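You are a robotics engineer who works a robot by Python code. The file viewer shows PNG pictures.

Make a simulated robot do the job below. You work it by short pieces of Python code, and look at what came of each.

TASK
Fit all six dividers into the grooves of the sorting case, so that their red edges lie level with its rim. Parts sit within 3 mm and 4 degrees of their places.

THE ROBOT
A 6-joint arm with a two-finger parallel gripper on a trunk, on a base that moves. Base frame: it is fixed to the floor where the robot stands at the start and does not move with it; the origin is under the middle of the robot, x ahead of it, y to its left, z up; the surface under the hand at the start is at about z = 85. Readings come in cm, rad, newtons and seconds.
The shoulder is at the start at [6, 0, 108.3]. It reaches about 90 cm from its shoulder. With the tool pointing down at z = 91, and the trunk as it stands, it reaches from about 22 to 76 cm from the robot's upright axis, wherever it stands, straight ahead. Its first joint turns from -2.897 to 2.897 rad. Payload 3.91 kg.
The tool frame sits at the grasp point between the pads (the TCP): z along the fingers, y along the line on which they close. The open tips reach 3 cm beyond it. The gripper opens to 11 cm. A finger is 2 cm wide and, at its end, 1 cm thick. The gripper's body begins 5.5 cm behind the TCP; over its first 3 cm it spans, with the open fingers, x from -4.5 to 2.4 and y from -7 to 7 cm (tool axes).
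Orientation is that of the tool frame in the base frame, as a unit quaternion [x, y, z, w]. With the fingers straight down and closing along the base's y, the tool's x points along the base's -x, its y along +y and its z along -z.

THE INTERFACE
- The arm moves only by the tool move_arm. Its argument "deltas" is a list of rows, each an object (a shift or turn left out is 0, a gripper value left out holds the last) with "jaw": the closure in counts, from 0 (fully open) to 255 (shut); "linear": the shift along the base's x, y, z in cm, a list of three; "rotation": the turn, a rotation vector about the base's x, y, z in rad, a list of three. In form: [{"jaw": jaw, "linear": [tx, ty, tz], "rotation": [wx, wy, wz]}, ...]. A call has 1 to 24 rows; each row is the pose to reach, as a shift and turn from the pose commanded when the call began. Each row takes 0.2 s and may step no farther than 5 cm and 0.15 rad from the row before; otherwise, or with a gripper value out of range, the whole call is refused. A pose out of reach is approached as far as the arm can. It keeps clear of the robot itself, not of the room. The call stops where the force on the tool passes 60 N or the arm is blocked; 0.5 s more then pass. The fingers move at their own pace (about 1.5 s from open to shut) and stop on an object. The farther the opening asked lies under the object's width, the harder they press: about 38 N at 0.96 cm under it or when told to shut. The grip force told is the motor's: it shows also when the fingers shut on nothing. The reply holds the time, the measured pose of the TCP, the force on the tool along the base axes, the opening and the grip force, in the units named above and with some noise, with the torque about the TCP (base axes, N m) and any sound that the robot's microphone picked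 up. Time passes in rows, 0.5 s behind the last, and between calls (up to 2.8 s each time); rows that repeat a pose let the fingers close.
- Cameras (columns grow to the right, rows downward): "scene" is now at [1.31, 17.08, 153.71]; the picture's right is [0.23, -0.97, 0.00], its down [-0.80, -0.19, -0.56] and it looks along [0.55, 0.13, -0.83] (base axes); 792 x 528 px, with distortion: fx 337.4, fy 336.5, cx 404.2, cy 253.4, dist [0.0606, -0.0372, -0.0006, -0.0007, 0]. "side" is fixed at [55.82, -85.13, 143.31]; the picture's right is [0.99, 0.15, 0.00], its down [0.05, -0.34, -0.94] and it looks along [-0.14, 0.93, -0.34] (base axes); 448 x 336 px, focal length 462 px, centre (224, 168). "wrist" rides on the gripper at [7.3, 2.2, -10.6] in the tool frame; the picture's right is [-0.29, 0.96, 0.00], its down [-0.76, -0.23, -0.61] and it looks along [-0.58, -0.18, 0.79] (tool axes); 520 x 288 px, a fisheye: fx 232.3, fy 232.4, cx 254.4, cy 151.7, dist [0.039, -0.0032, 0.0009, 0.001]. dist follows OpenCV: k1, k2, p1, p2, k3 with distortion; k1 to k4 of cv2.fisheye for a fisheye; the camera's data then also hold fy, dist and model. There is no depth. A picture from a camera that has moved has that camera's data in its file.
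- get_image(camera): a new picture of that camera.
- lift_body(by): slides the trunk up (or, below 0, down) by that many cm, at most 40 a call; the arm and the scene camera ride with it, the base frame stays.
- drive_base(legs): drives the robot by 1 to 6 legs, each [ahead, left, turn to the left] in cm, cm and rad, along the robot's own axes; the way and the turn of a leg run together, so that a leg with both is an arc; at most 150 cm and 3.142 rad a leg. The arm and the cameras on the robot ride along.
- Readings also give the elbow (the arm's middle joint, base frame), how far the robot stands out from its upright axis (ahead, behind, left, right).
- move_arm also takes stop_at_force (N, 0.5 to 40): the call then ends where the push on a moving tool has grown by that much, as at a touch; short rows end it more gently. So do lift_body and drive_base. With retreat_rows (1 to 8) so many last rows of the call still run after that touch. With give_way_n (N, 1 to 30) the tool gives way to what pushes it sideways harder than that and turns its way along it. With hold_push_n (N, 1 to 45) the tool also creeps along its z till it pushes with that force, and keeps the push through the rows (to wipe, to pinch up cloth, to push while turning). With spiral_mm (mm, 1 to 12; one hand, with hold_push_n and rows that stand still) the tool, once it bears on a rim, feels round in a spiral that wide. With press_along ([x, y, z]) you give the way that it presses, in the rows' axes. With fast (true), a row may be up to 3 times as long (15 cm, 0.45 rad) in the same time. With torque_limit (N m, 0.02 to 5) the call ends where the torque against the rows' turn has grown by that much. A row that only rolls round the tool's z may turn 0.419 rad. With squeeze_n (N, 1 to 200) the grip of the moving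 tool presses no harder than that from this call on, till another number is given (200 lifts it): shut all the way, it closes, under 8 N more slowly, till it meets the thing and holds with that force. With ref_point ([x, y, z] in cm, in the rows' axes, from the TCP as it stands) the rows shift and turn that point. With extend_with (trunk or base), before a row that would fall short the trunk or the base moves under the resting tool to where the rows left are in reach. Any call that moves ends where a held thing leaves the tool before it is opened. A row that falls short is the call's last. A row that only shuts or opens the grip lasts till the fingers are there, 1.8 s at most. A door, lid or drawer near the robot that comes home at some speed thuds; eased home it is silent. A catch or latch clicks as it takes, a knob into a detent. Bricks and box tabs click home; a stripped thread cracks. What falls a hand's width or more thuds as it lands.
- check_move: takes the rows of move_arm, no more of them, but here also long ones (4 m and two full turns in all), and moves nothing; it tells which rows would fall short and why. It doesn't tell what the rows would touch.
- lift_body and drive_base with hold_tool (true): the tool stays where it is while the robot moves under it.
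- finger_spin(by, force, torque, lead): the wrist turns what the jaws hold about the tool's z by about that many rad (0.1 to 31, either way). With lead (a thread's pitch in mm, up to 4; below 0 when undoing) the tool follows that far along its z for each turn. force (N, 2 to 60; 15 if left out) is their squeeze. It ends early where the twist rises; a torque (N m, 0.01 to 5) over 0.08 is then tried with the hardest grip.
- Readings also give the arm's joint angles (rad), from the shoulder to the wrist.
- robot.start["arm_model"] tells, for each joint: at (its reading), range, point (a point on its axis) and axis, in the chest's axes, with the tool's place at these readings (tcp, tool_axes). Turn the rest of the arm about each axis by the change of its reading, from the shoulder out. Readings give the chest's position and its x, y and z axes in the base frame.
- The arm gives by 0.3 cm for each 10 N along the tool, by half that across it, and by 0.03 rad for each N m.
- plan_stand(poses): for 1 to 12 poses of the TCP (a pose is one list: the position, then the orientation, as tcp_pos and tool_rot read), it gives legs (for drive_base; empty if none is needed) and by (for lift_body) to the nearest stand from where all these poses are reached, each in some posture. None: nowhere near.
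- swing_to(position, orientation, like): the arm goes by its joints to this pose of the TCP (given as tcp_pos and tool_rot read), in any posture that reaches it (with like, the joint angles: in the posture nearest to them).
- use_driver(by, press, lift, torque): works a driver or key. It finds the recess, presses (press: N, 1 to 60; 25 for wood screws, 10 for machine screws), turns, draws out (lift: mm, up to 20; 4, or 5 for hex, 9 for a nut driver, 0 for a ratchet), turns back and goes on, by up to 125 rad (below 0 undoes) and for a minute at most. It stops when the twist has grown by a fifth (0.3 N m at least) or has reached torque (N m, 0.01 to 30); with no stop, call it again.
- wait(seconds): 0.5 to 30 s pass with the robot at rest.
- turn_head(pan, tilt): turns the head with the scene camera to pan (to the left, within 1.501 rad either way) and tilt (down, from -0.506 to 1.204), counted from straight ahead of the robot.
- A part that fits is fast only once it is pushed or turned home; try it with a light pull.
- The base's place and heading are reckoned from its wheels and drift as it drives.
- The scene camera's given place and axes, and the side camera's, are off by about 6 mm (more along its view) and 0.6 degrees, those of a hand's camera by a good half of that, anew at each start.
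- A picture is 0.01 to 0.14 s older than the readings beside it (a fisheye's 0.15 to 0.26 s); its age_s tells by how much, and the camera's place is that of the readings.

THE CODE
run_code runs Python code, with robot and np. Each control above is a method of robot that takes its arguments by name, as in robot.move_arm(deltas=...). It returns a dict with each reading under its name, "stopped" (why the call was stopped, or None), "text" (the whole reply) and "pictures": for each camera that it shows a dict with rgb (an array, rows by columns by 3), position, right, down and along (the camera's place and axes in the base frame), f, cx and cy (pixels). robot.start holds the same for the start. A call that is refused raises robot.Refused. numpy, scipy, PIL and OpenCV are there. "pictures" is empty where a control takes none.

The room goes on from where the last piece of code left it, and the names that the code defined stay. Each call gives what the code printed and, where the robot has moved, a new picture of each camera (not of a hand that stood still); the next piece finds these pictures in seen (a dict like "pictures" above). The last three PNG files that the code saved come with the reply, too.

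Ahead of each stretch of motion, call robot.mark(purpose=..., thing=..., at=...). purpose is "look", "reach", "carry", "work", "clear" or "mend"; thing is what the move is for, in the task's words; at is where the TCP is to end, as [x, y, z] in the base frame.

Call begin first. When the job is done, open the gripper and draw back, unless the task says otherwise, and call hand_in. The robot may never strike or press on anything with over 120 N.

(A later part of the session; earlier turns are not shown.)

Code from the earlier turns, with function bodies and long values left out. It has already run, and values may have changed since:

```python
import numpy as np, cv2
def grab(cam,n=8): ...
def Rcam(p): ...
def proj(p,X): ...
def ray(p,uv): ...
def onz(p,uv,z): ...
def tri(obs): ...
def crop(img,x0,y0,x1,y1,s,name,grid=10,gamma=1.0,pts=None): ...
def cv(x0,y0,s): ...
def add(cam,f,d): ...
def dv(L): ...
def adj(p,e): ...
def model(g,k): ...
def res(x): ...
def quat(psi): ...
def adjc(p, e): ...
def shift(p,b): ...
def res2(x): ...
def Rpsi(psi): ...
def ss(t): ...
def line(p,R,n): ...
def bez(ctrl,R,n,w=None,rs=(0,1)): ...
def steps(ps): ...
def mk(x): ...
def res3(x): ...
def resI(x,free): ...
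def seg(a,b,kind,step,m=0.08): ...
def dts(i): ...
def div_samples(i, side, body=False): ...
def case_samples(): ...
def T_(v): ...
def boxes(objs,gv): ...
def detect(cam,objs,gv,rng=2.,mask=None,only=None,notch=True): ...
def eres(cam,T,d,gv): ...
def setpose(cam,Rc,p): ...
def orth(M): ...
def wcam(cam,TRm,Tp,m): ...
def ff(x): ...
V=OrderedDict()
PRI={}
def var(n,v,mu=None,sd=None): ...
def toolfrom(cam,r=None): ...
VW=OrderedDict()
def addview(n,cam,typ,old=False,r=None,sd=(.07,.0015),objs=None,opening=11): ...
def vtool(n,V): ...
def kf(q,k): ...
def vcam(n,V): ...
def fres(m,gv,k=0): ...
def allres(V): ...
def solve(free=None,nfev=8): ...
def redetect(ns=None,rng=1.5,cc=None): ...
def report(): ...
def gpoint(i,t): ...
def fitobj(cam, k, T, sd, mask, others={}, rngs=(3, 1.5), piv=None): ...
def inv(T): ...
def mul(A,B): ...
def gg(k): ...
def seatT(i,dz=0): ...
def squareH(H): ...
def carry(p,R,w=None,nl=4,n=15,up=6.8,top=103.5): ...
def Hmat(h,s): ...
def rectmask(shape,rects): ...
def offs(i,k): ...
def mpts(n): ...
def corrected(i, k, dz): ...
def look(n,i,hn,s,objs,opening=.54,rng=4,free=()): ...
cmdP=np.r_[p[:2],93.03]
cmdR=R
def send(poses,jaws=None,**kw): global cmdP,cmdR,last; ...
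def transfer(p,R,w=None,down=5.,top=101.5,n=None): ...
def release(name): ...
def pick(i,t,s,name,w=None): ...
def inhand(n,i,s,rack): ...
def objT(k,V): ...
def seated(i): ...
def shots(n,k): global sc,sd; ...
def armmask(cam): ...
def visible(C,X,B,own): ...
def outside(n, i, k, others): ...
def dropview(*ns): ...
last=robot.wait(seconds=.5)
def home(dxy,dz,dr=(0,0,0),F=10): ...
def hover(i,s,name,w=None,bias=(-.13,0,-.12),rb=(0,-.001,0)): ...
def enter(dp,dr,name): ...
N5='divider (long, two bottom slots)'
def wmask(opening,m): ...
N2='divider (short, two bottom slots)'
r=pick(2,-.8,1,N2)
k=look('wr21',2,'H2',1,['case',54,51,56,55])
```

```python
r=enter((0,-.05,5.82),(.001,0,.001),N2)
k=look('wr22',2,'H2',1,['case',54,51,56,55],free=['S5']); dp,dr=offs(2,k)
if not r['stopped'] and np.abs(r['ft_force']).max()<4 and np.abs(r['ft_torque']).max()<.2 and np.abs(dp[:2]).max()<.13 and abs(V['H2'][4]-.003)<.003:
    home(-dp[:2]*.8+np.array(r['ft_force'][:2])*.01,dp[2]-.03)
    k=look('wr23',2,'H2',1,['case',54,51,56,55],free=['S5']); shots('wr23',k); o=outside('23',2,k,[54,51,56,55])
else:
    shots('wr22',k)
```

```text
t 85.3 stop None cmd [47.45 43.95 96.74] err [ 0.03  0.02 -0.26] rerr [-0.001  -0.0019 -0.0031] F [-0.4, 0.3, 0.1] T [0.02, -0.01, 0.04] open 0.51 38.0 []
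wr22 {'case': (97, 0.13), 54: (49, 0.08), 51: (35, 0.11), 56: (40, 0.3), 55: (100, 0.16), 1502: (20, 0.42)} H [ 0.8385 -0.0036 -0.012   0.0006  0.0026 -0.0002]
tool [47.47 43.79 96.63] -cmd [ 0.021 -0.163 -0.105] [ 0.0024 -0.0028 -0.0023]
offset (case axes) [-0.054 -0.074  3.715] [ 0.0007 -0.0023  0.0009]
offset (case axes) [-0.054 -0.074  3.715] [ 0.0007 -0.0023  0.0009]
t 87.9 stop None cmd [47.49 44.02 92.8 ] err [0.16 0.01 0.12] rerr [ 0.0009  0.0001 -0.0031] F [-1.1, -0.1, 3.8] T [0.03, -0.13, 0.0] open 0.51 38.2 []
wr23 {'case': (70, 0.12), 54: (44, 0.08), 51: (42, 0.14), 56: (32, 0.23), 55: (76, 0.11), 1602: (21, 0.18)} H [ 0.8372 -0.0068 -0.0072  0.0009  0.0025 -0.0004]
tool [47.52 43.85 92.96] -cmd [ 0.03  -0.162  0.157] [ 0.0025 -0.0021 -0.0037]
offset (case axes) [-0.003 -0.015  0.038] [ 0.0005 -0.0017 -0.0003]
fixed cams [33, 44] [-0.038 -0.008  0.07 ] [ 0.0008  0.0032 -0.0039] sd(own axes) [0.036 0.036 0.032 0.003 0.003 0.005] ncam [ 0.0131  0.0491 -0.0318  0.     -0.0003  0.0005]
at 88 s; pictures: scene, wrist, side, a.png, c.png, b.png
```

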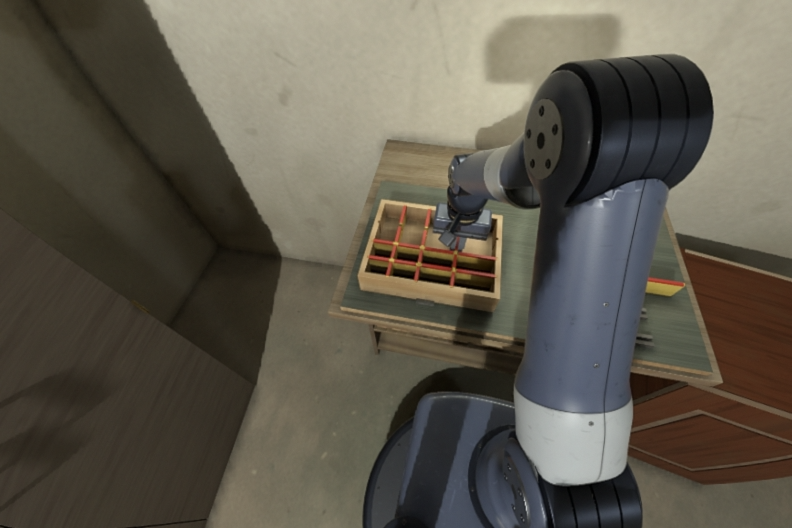

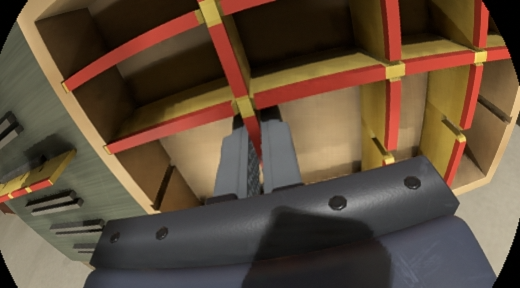

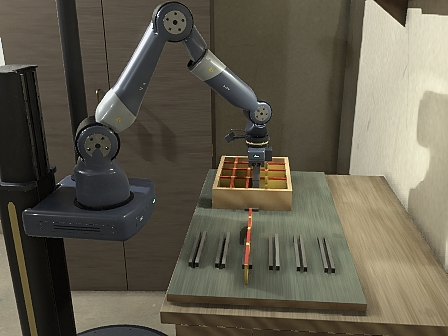

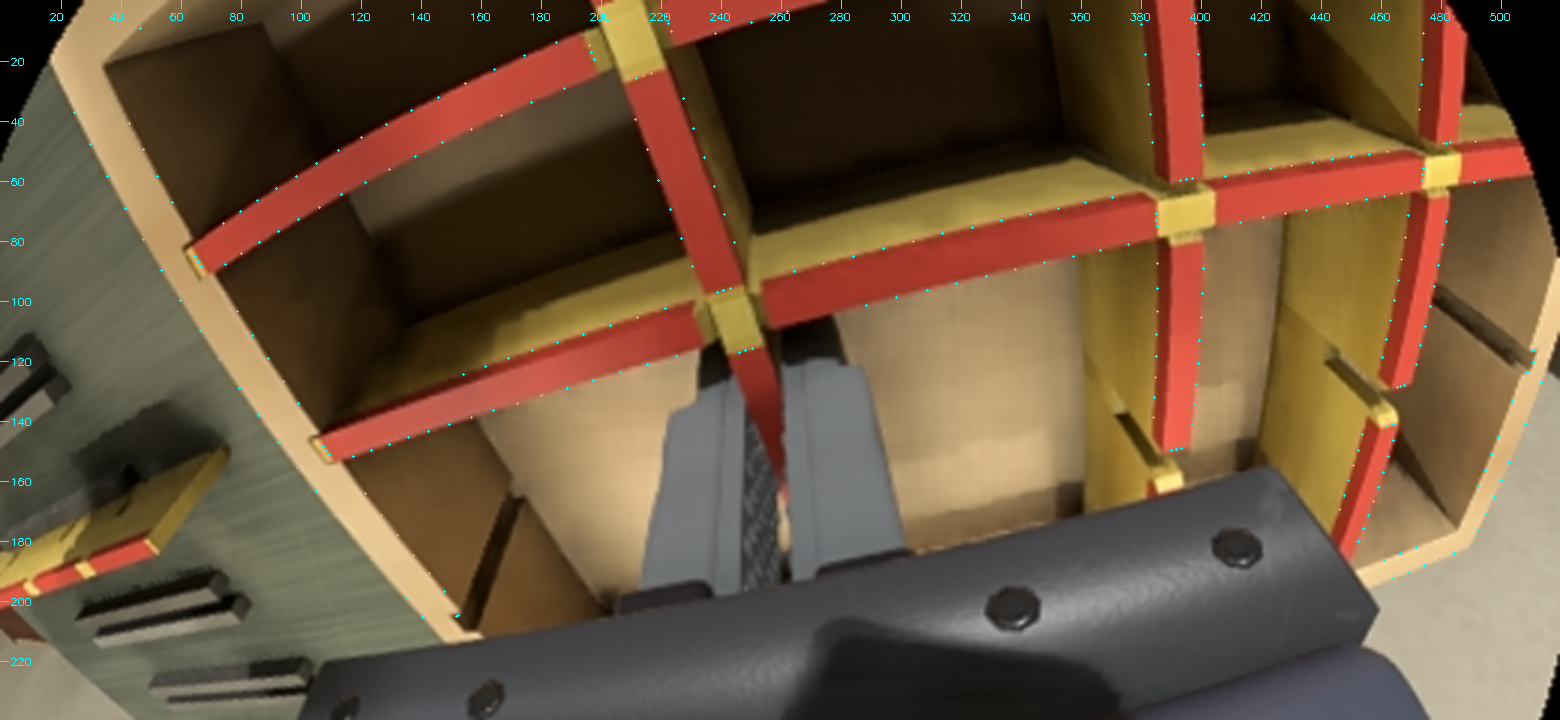

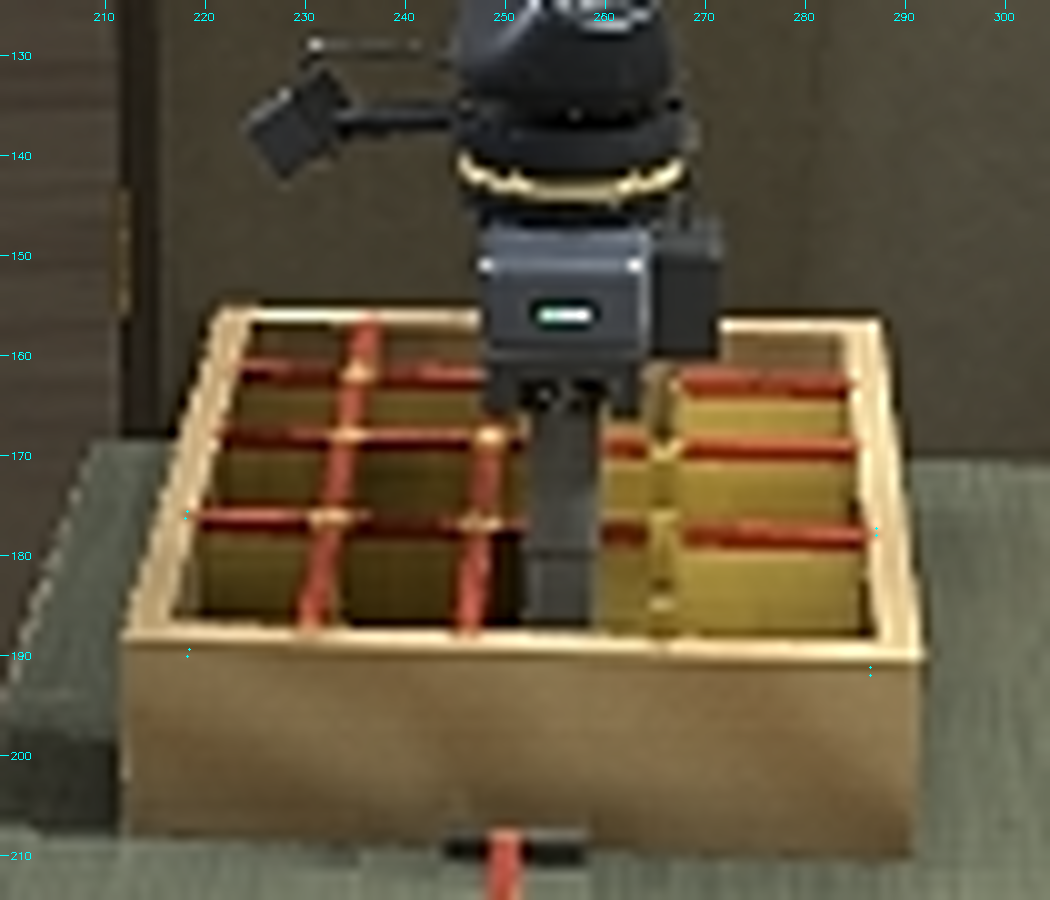

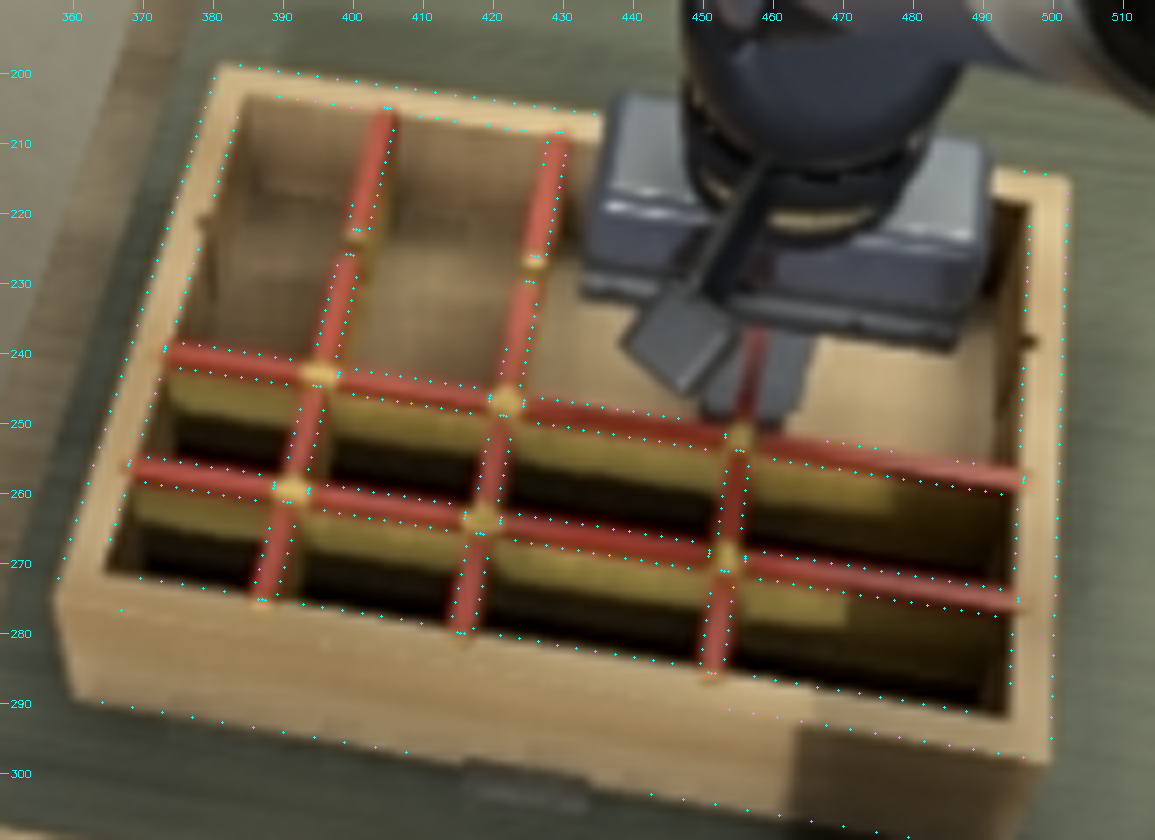

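```python
seated(2); dropview('sc21','sd21','sc23','sd23','wr21','wr22')
release(N2)
N3='divider (long, three bottom slots)'
r=pick(3,-.1,1,N3)
inhand('wr24',3,1,[])
assert not r['stopped'] and .45<r['opening']<.6 and abs(V['H3'][0]-.15)<.35
PRI['H3'][1][2]=.1
hover(3,1,N3,rb=(.002,-.001,.001),bias=(-.18,-.02,-.02))
k=look('wr25',3,'H3',1,['case',54,51,56,55,52]); shots('wr25',k); o=outside('25',3,k,[54,51,56,55,52])
```

```text
t 90.0 stop None cmd [47.49 44.02 97.3 ] err [ 0.26 -0.09 -0.11] rerr [-0.001  -0.0019 -0.0031] F [0.1, -0.4, -0.8] T [0.02, 0.01, -0.03] open 2.39 0.0 []
18 (np.float64(3.54), 0.143)
t 95.2 stop None cmd [47.87 10.73 91.72] err [-0.01 -0.03 -0.15] rerr [-0.0016  0.007  -0.0009] F [0.8, 0.6, 0.1] T [0.03, 0.03, 0.02] open 0.5 37.2 ['mean force: [0.14, 0.06, -0.02]']
tool [47.97 10.75 91.58] [ 0.101  0.025 -0.142] [-0.0021  0.0061 -0.0009]
 fit 3 22 med 0.25 x [-0.0105 -0.0085 -0.0098 -0.0003  0.0068 -0.0017] sd [0.0257 0.0165 0.0288 0.002  0.0095 0.0046]
[[-0.0021  1.     -0.0016]
 [ 1.      0.0021  0.0005]
 [ 0.0005 -0.0016 -1.    ]] [ 0.106 -0.012 -0.212]
[ 0.1062  0.     -0.2119  0.      0.0016  0.    ]
21 (np.float64(4.48), 0.0)
t 100.2 stop None cmd [50.31 48.84 98.6 ] err [-0.06  0.09 -0.13] rerr [0.001  0.0025 0.0005] F [0.1, 0.0, 0.1] T [0.01, -0.01, 0.0] open 0.5 37.8 []
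wr25 {'case': (99, 0.11), 54: (39, 0.11), 51: (70, 0.11), 56: (73, 0.5), 55: (44, 0.18), 52: (30, 0.2), 1703: (21, 0.35)} H [ 0.0882 -0.0017 -0.1745  0.0004  0.0012  0.    ]
tool [50.47 48.88 98.49] -cmd [ 0.164  0.04  -0.105] [ 0.001   0.0013 -0.001 ]
offset (case axes) [-0.017  0.002  5.738] [ 0.0026  0.0006 -0.    ]
fixed cams [89, 68] [-0.021 -0.005  5.764] [ 0.0046  0.0009 -0.001 ] sd(own axes) [0.023 0.024 0.03  0.003 0.003 0.002] ncam [-0.0007  0.0524 -0.0171  0.0001 -0.0002  0.0004]
at 100 s; pictures: scene, wrist, side, a.png, c.png, b.png
```

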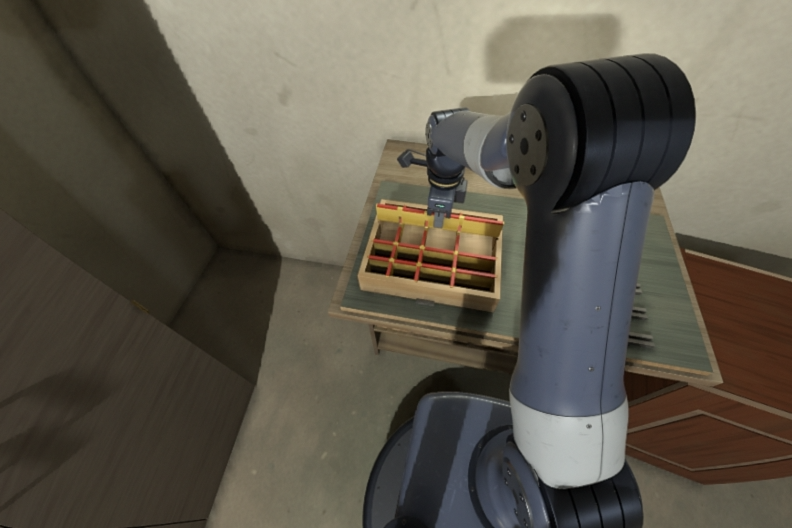

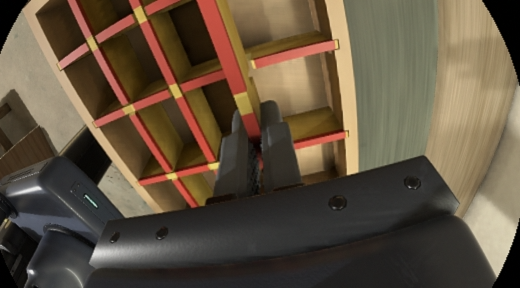

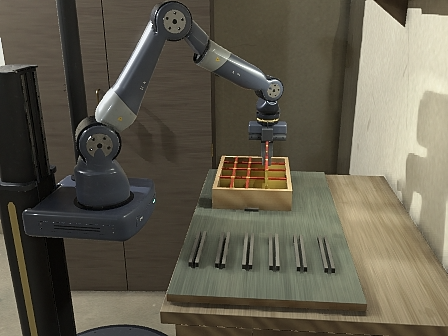

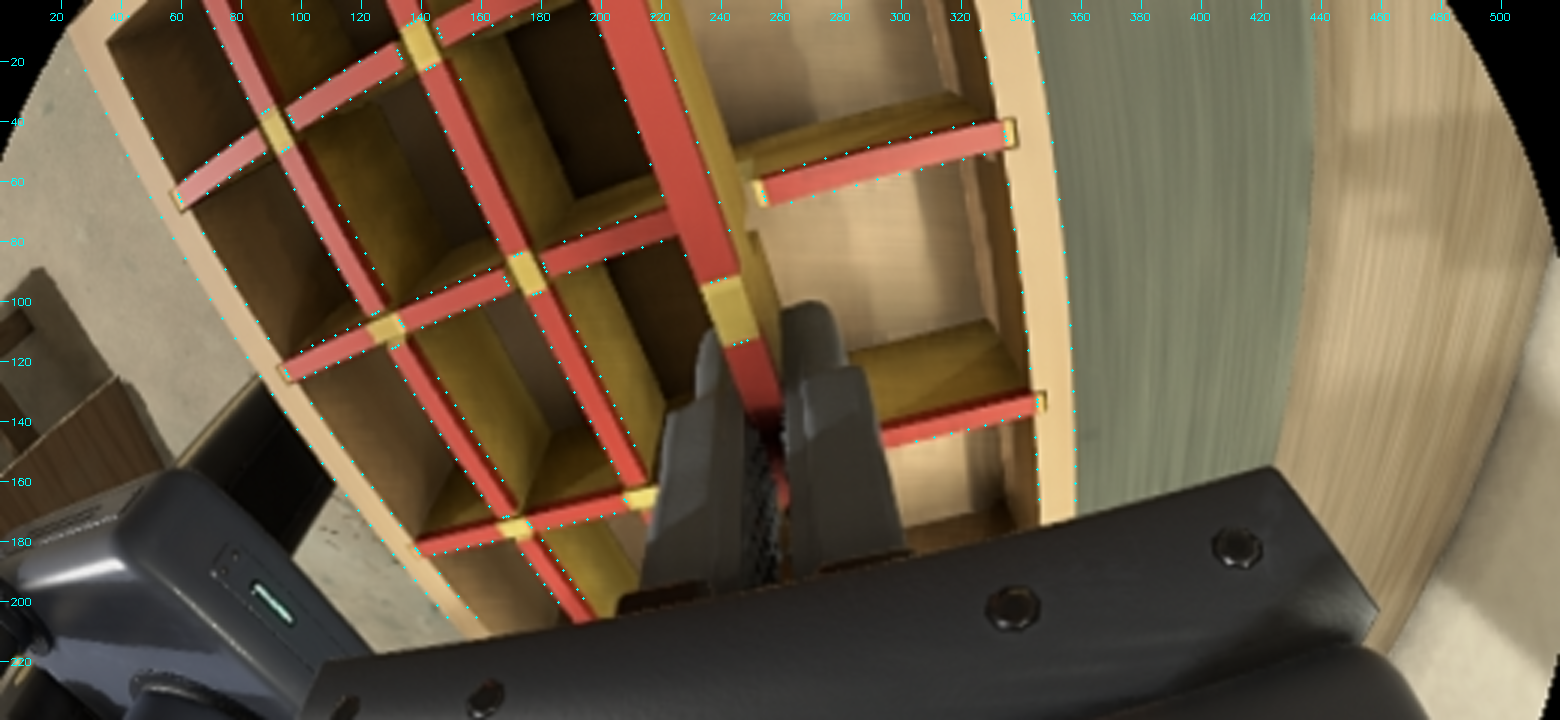

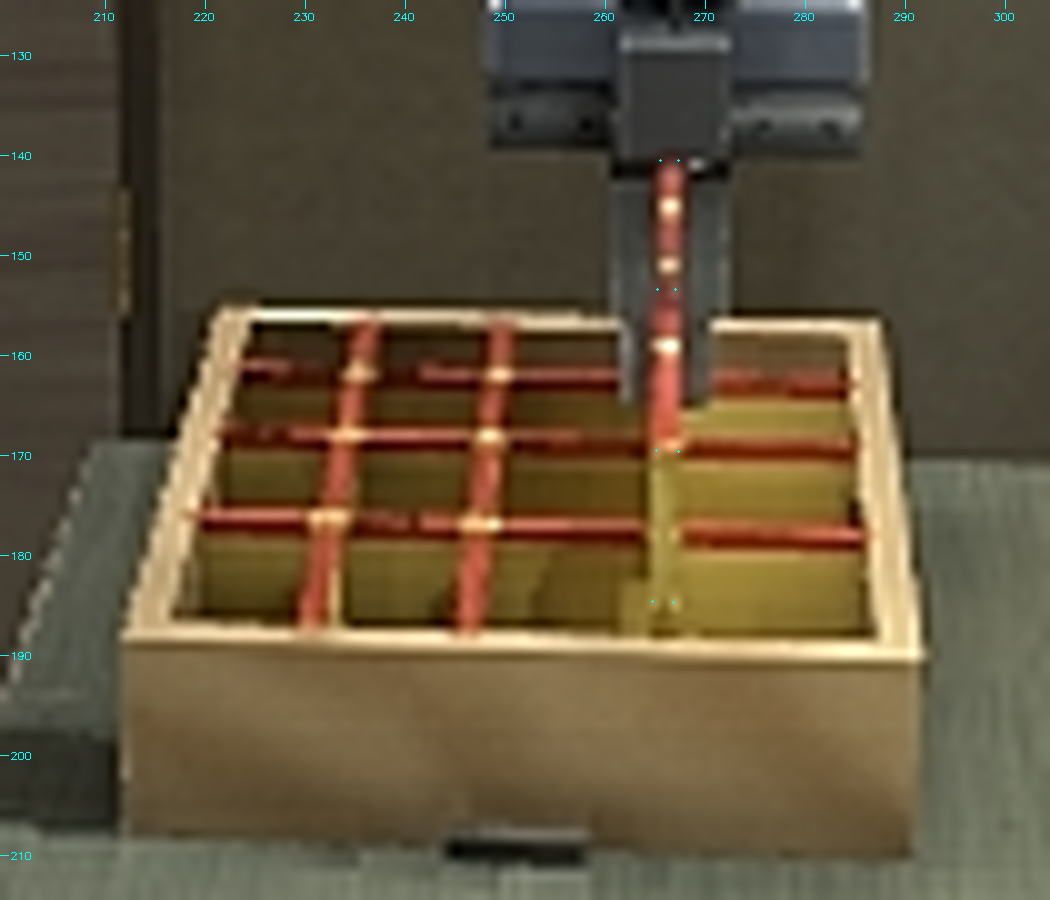

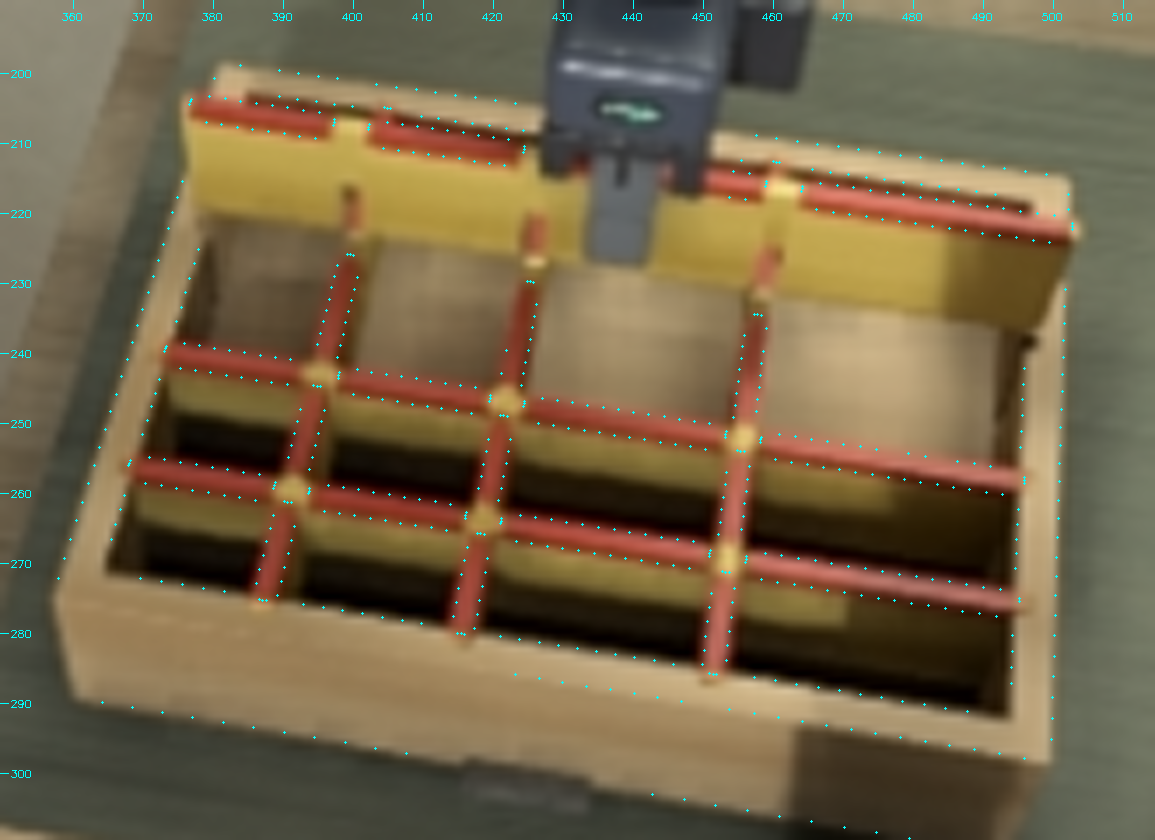

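```python
r=enter((-.02,-.04,5.82),(.002,0,0),N3)
k=look('wr26',3,'H3',1,['case',54,51,56,55,52],free=['S2']); dp,dr=offs(3,k)
if not r['stopped'] and np.abs(r['ft_force']).max()<4 and np.abs(r['ft_torque']).max()<.2 and np.abs(dp[:2]).max()<.13 and abs(V['H3'][4]-.001)<.003:
    home(-dp[:2]*.8+np.array(r['ft_force'][:2])*.01,dp[2]+.06)
    k=look('wr27',3,'H3',1,['case',54,51,56,55,52],free=['S2']); shots('wr27',k); o=outside('27',3,k,[54,51,56,55,52])
else:
    shots('wr26',k)
```

```text
t 102.2 stop None cmd [50.33 48.88 96.68] err [ 0.    0.04 -0.04] rerr [0.003  0.0026 0.0005] F [0.2, -0.1, -1.1] T [0.01, 0.03, 0.0] open 0.5 37.8 []
wr26 {'case': (84, 0.16), 54: (40, 0.16), 51: (67, 0.16), 56: (75, 0.5), 55: (39, 0.2), 52: (32, 0.08), 1803: (21, 0.31)} H [ 0.0815 -0.0062 -0.1603  0.0008  0.0009 -0.0002]
tool [50.5  48.91 96.62] -cmd [ 0.173  0.033 -0.05 ] [ 0.0022  0.0011 -0.0015]
offset (case axes) [0.008 0.029 3.858] [ 0.0015  0.0007 -0.0003]
offset (case axes) [0.008 0.029 3.858] [ 0.0015  0.0007 -0.0003]
t 105.4 stop stopped in row 12: the force on the tool changed by as much as was asked; the commanded pose now lies on the row's line, as far along as the tool got cmd [50.32 48.85 92.78] err [ 0.11 -0.09  0.05] rerr [0.0015 0.004  0.0005] F [-0.1, -0.2, 0.6] T [-0.05, 0.0, 0.03] open 0.5 37.8 []
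wr27 {'case': (57, 0.22), 54: (28, 0.29), 51: (46, 0.24), 56: (59, 0.18), 55: (36, 0.16), 1903: (22, 0.36)} H [ 0.0721 -0.0096 -0.1396  0.0012  0.0006 -0.0005]
tool [50.51 48.8  92.77] -cmd [ 0.188 -0.055 -0.012] [ 0.0001  0.0021 -0.0007]
offset (case axes) [ 0.011 -0.094 -0.019] [-0.0009  0.0022  0.0008]
fixed cams [78, 55] [ 0.067 -0.139  0.023] [-0.0035  0.0025 -0.0065] sd(own axes) [0.025 0.04  0.035 0.003 0.003 0.002] ncam [ 0.0061  0.0572 -0.0279 -0.     -0.0004  0.0004]
at 105 s; pictures: scene, wrist, side, a.png, c.png, b.png
```

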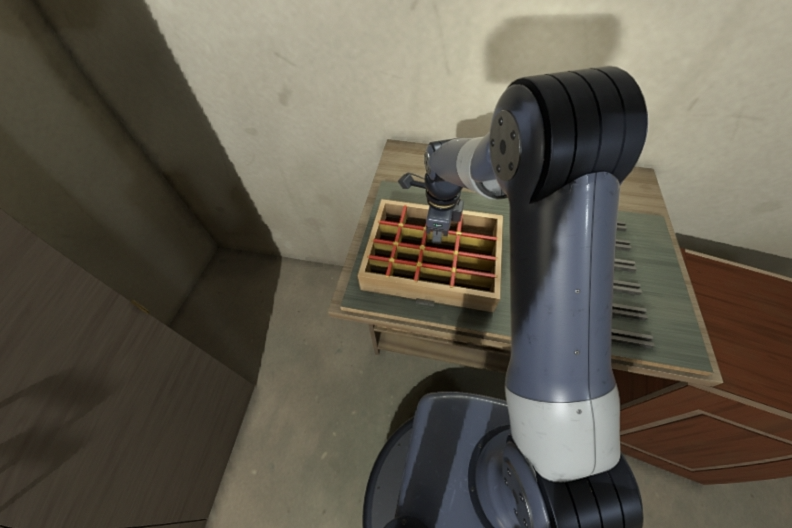

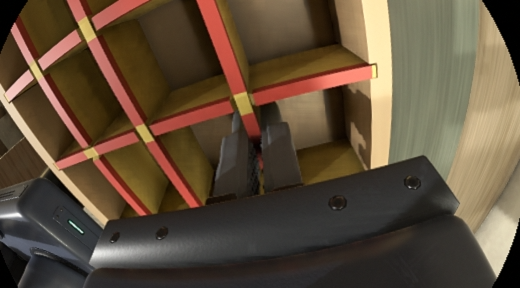

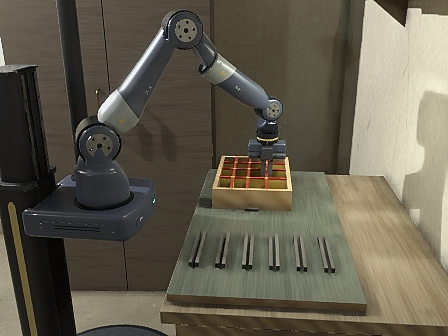

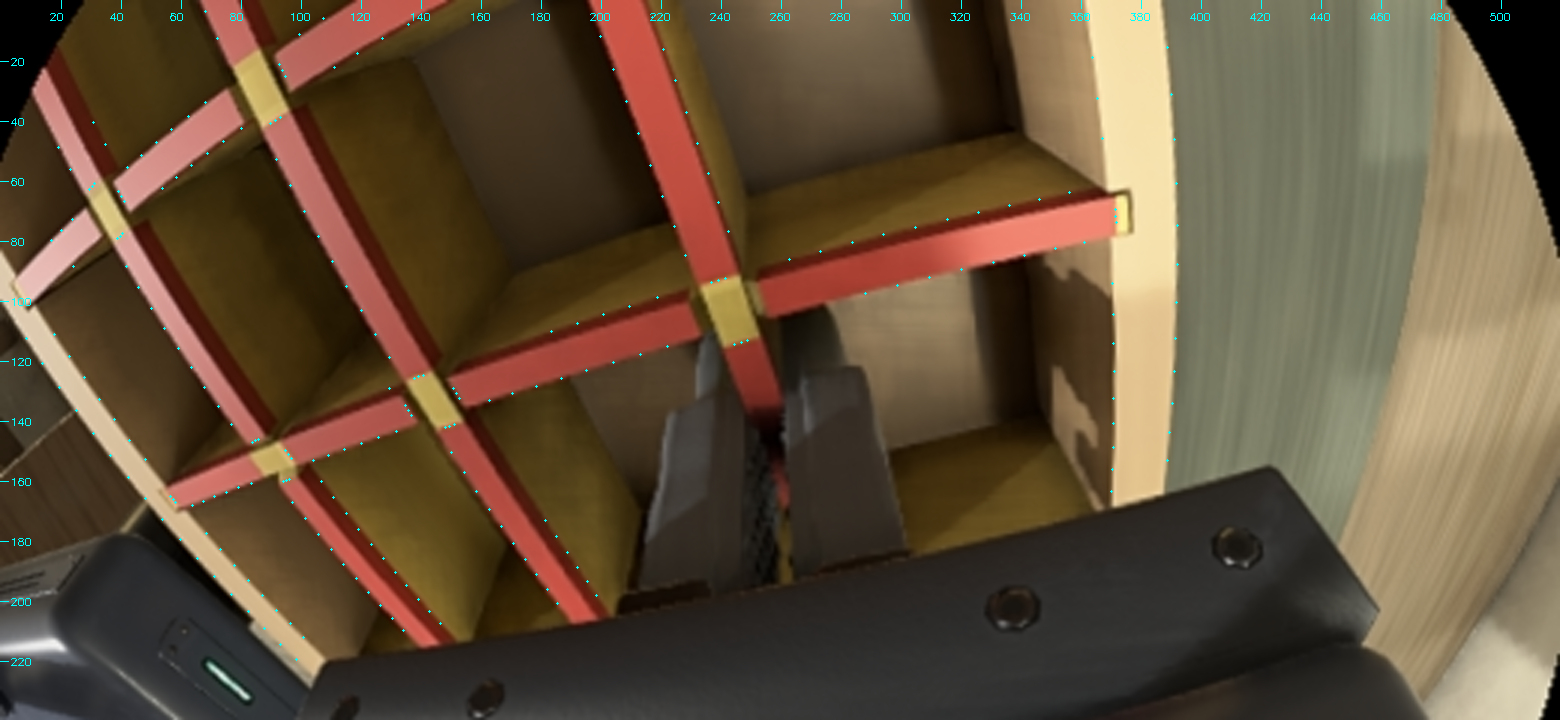

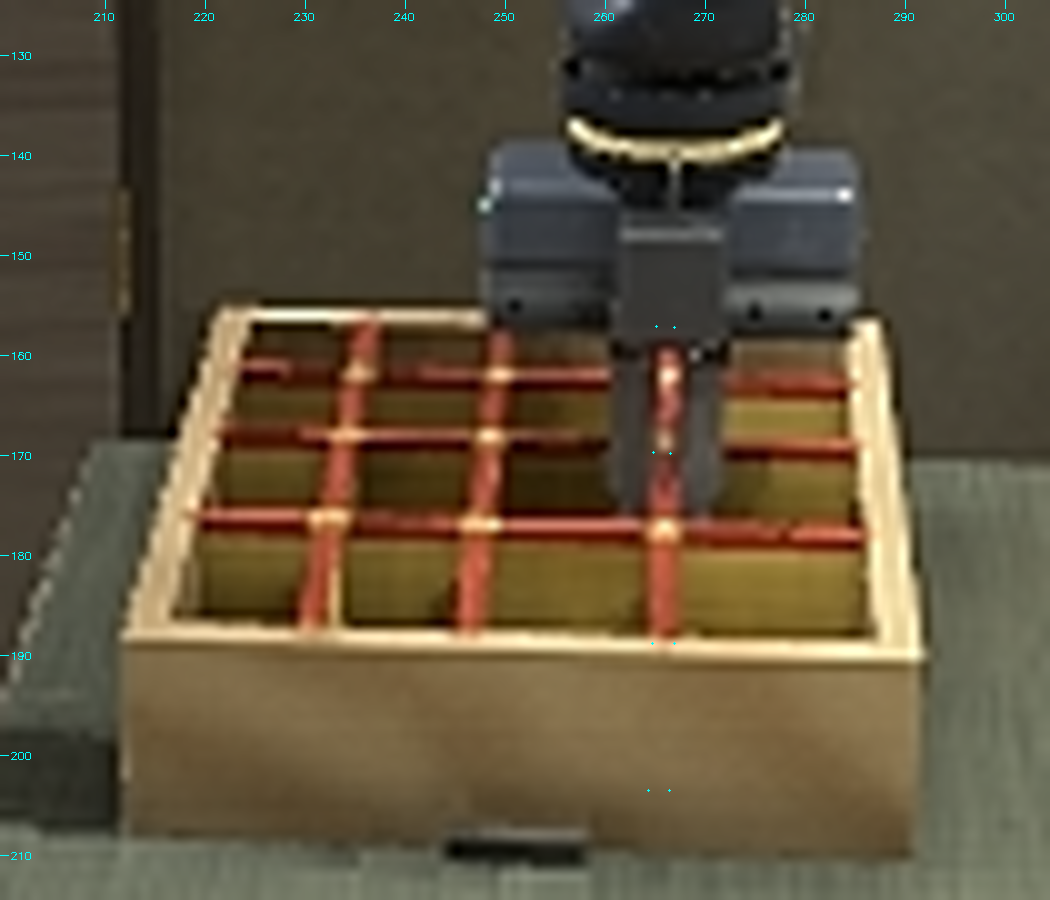

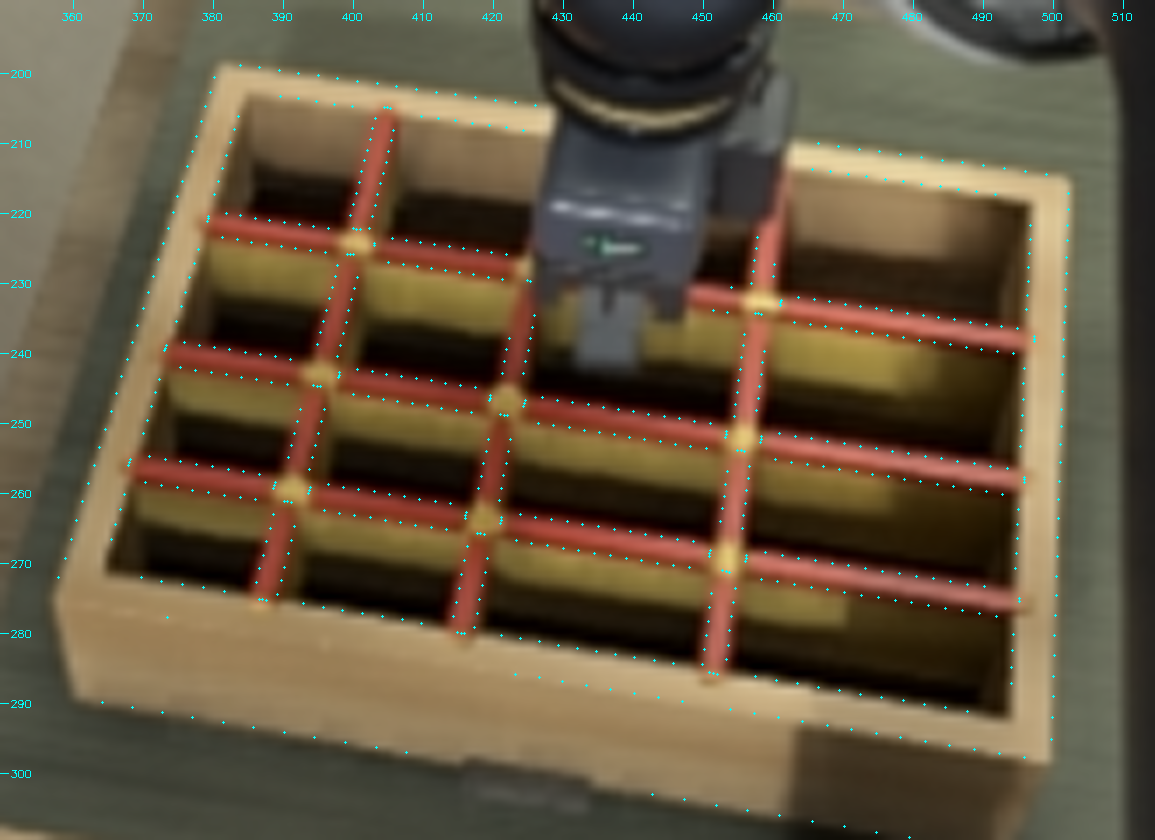

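```python
seated(3); dropview('sc25','sd25','sc27','sd27','wr25','wr26','wr27','wr23','wr19','wr15','wr11','wr9','sc9','sd9')
p=cmdP.copy(); off=[(0,0,0),(0,0,1),(0,0,3),(0,0,6),(-.4,-.6,9.5),(-1.3,-2,13),(-2.4,-3.8,16),(-3.3,-5.2,18),(-3.8,-5.8,18.8),(-4,-6,19)]
robot.mark(purpose='clear',thing=N3,at=[float(v) for v in p+off[-1]])
send([(p+o,cmdR) for o in off],[200,200,200,200,150,90,30,0,0,0])
for i in range(1,7): var('S%d'%i,np.zeros(6),sd=[.3,.3,.5,.03,.005,.03])
ob=['case']+[50+i for i in range(1,7)]
sc=grab('scene',6); sd=grab('side',6); w=grab('wrist',12)
addview('scF',sc,'sc',objs=ob); VW['scF']['mask']=armmask(sc)
addview('sdF',sd,'sd',True,objs=ob,sd=(.01,.0002)); VW['sdF']['mask']=armmask(sd)
addview('wrF',w,'w',r=last,opening=last['opening'],objs=ob,sd=(.2,.003))
ns=['scF','sdF','wrF']; redetect(ns,2.5); solve(['n_'+n for n in ns]); redetect(ns,1.5); solve(['n_'+n for n in ns]+['S%d'%i for i in range(1,7)])
for i in range(1,7): s=V['S%d'%i]; print(i,'across, along, height (mm)',(s[:3]*10).round(1),'deg',np.degrees(s[3:]).round(2))
print('case shift check',V['n_sdF'].round(4),np.median(np.abs(eres(vcam('sdF',V),objT('case',V),VW['sdF']['det']['case'],V['g']))))
crop(sc['avg'],350,190,515,320,7,'b.png'); crop(sd['avg'],200,140,305,215,10,'c.png'); crop(w['avg'],100,0,440,200,4,'a.png',grid=20)
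```

```text
t 108.1 stop None cmd [ 46.32  42.85 111.78] err [ 0.04  0.08 -0.01] rerr [ 0.003  -0.0003 -0.0023] F [1.0, 0.4, 0.5] T [0.01, -0.01, 0.02] open 10.98 0.2 []
1 across, along, height (mm) [ 0.1 -0.2  1.6] deg [0.   0.01 0.14]
2 across, along, height (mm) [-0.6 -0.1  0.8] deg [ 0.12 -0.03 -0.15]
3 across, along, height (mm) [ 0.1 -0.7  1.5] deg [ 0.12  0.03 -0.1 ]
4 across, along, height (mm) [0.4 0.1 0.9] deg [ 0.24  0.01 -0.22]
5 across, along, height (mm) [ 0.2 -0.1  1.5] deg [ 0.09 -0.02 -0.04]
6 across, along, height (mm) [0.  0.  0.5] deg [-0.15  0.03 -0.12]
case shift check [ 0.0004  0.0036 -0.0008 -0.0002  0.      0.    ] 0.16637946869596515
at 108 s; pictures: scene, wrist, side, b.png, c.png, a.png
```

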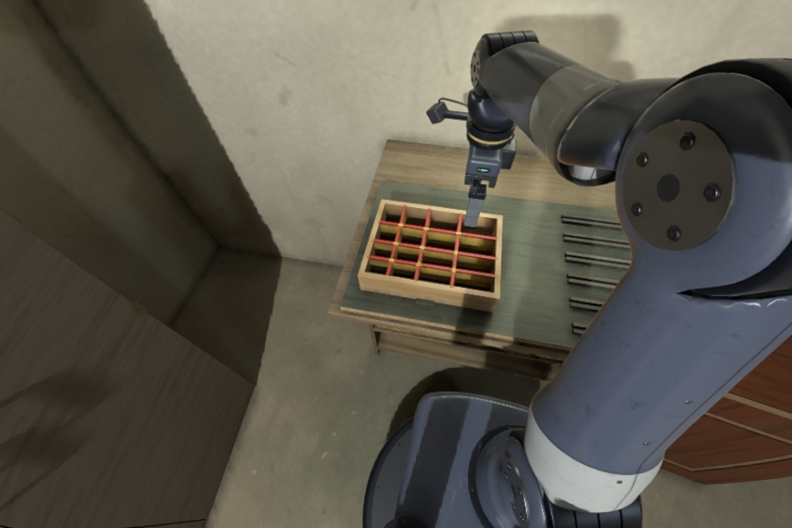

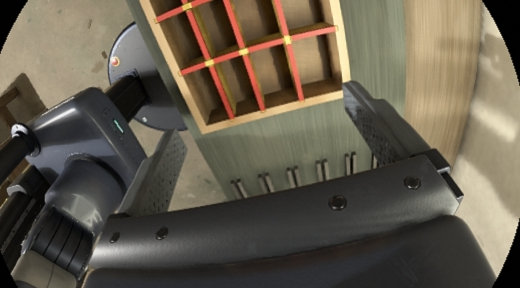

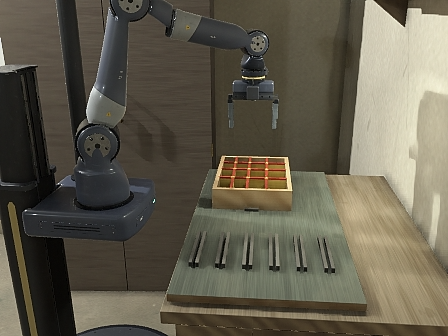

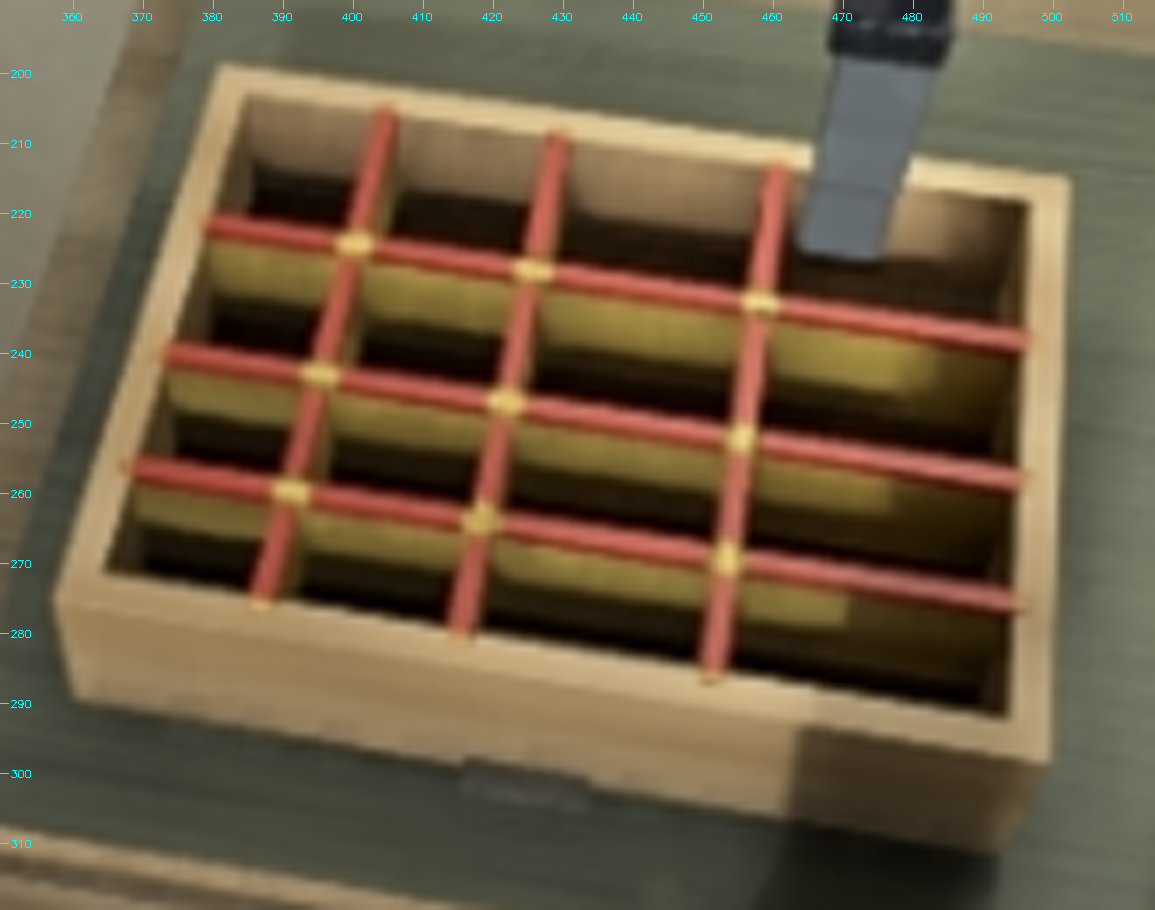

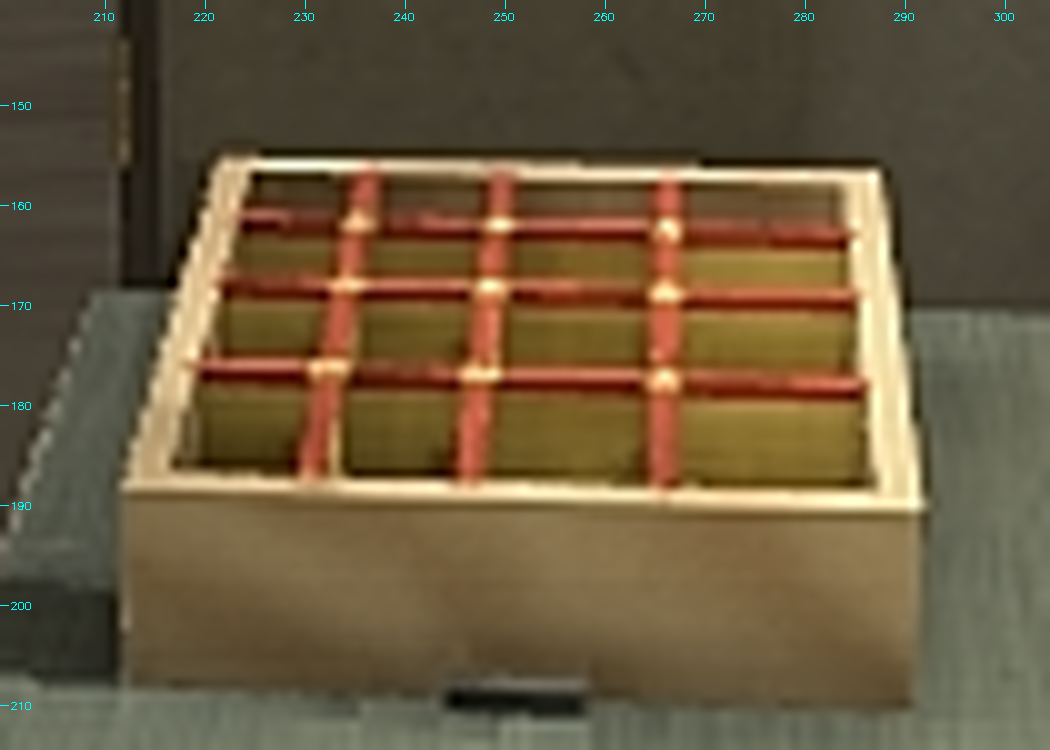

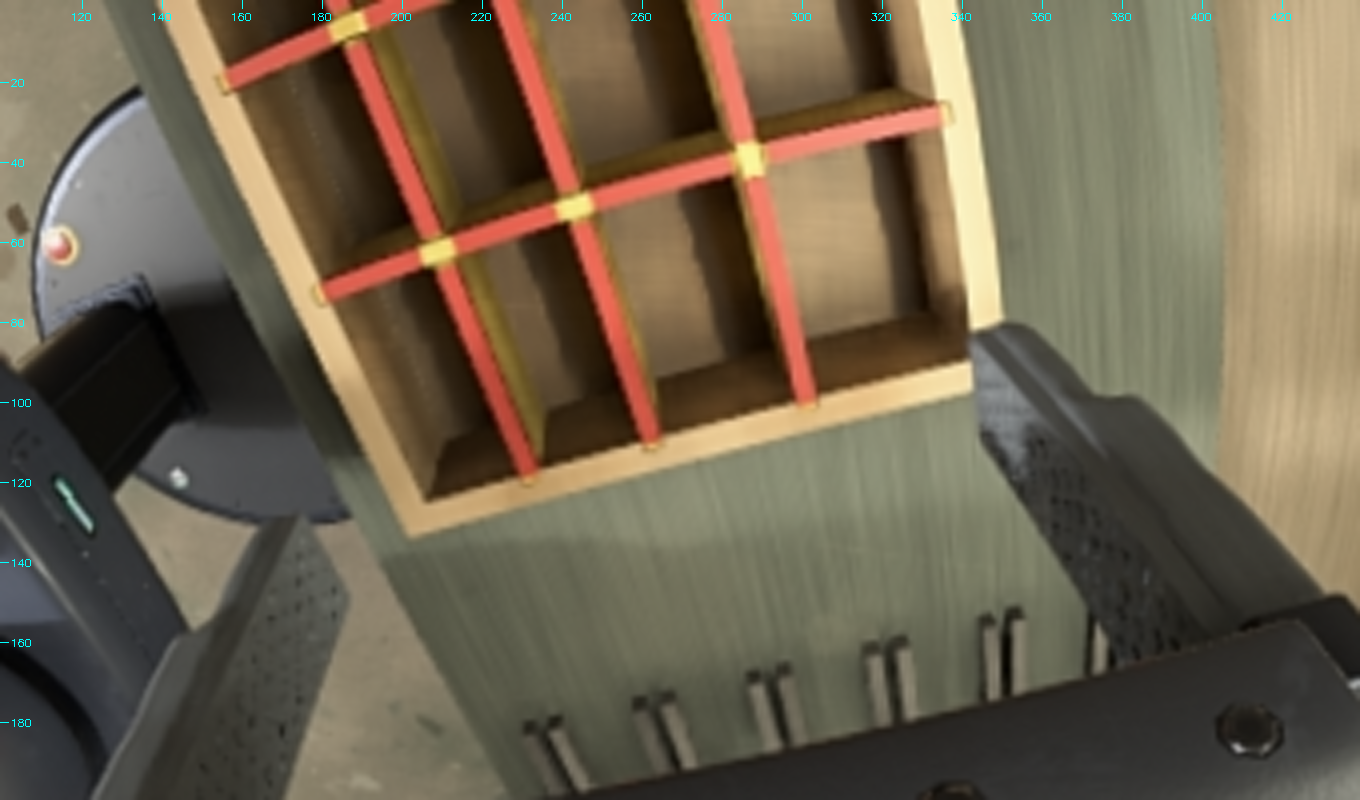

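Request:
hand_in()

```text
Handed in.
```

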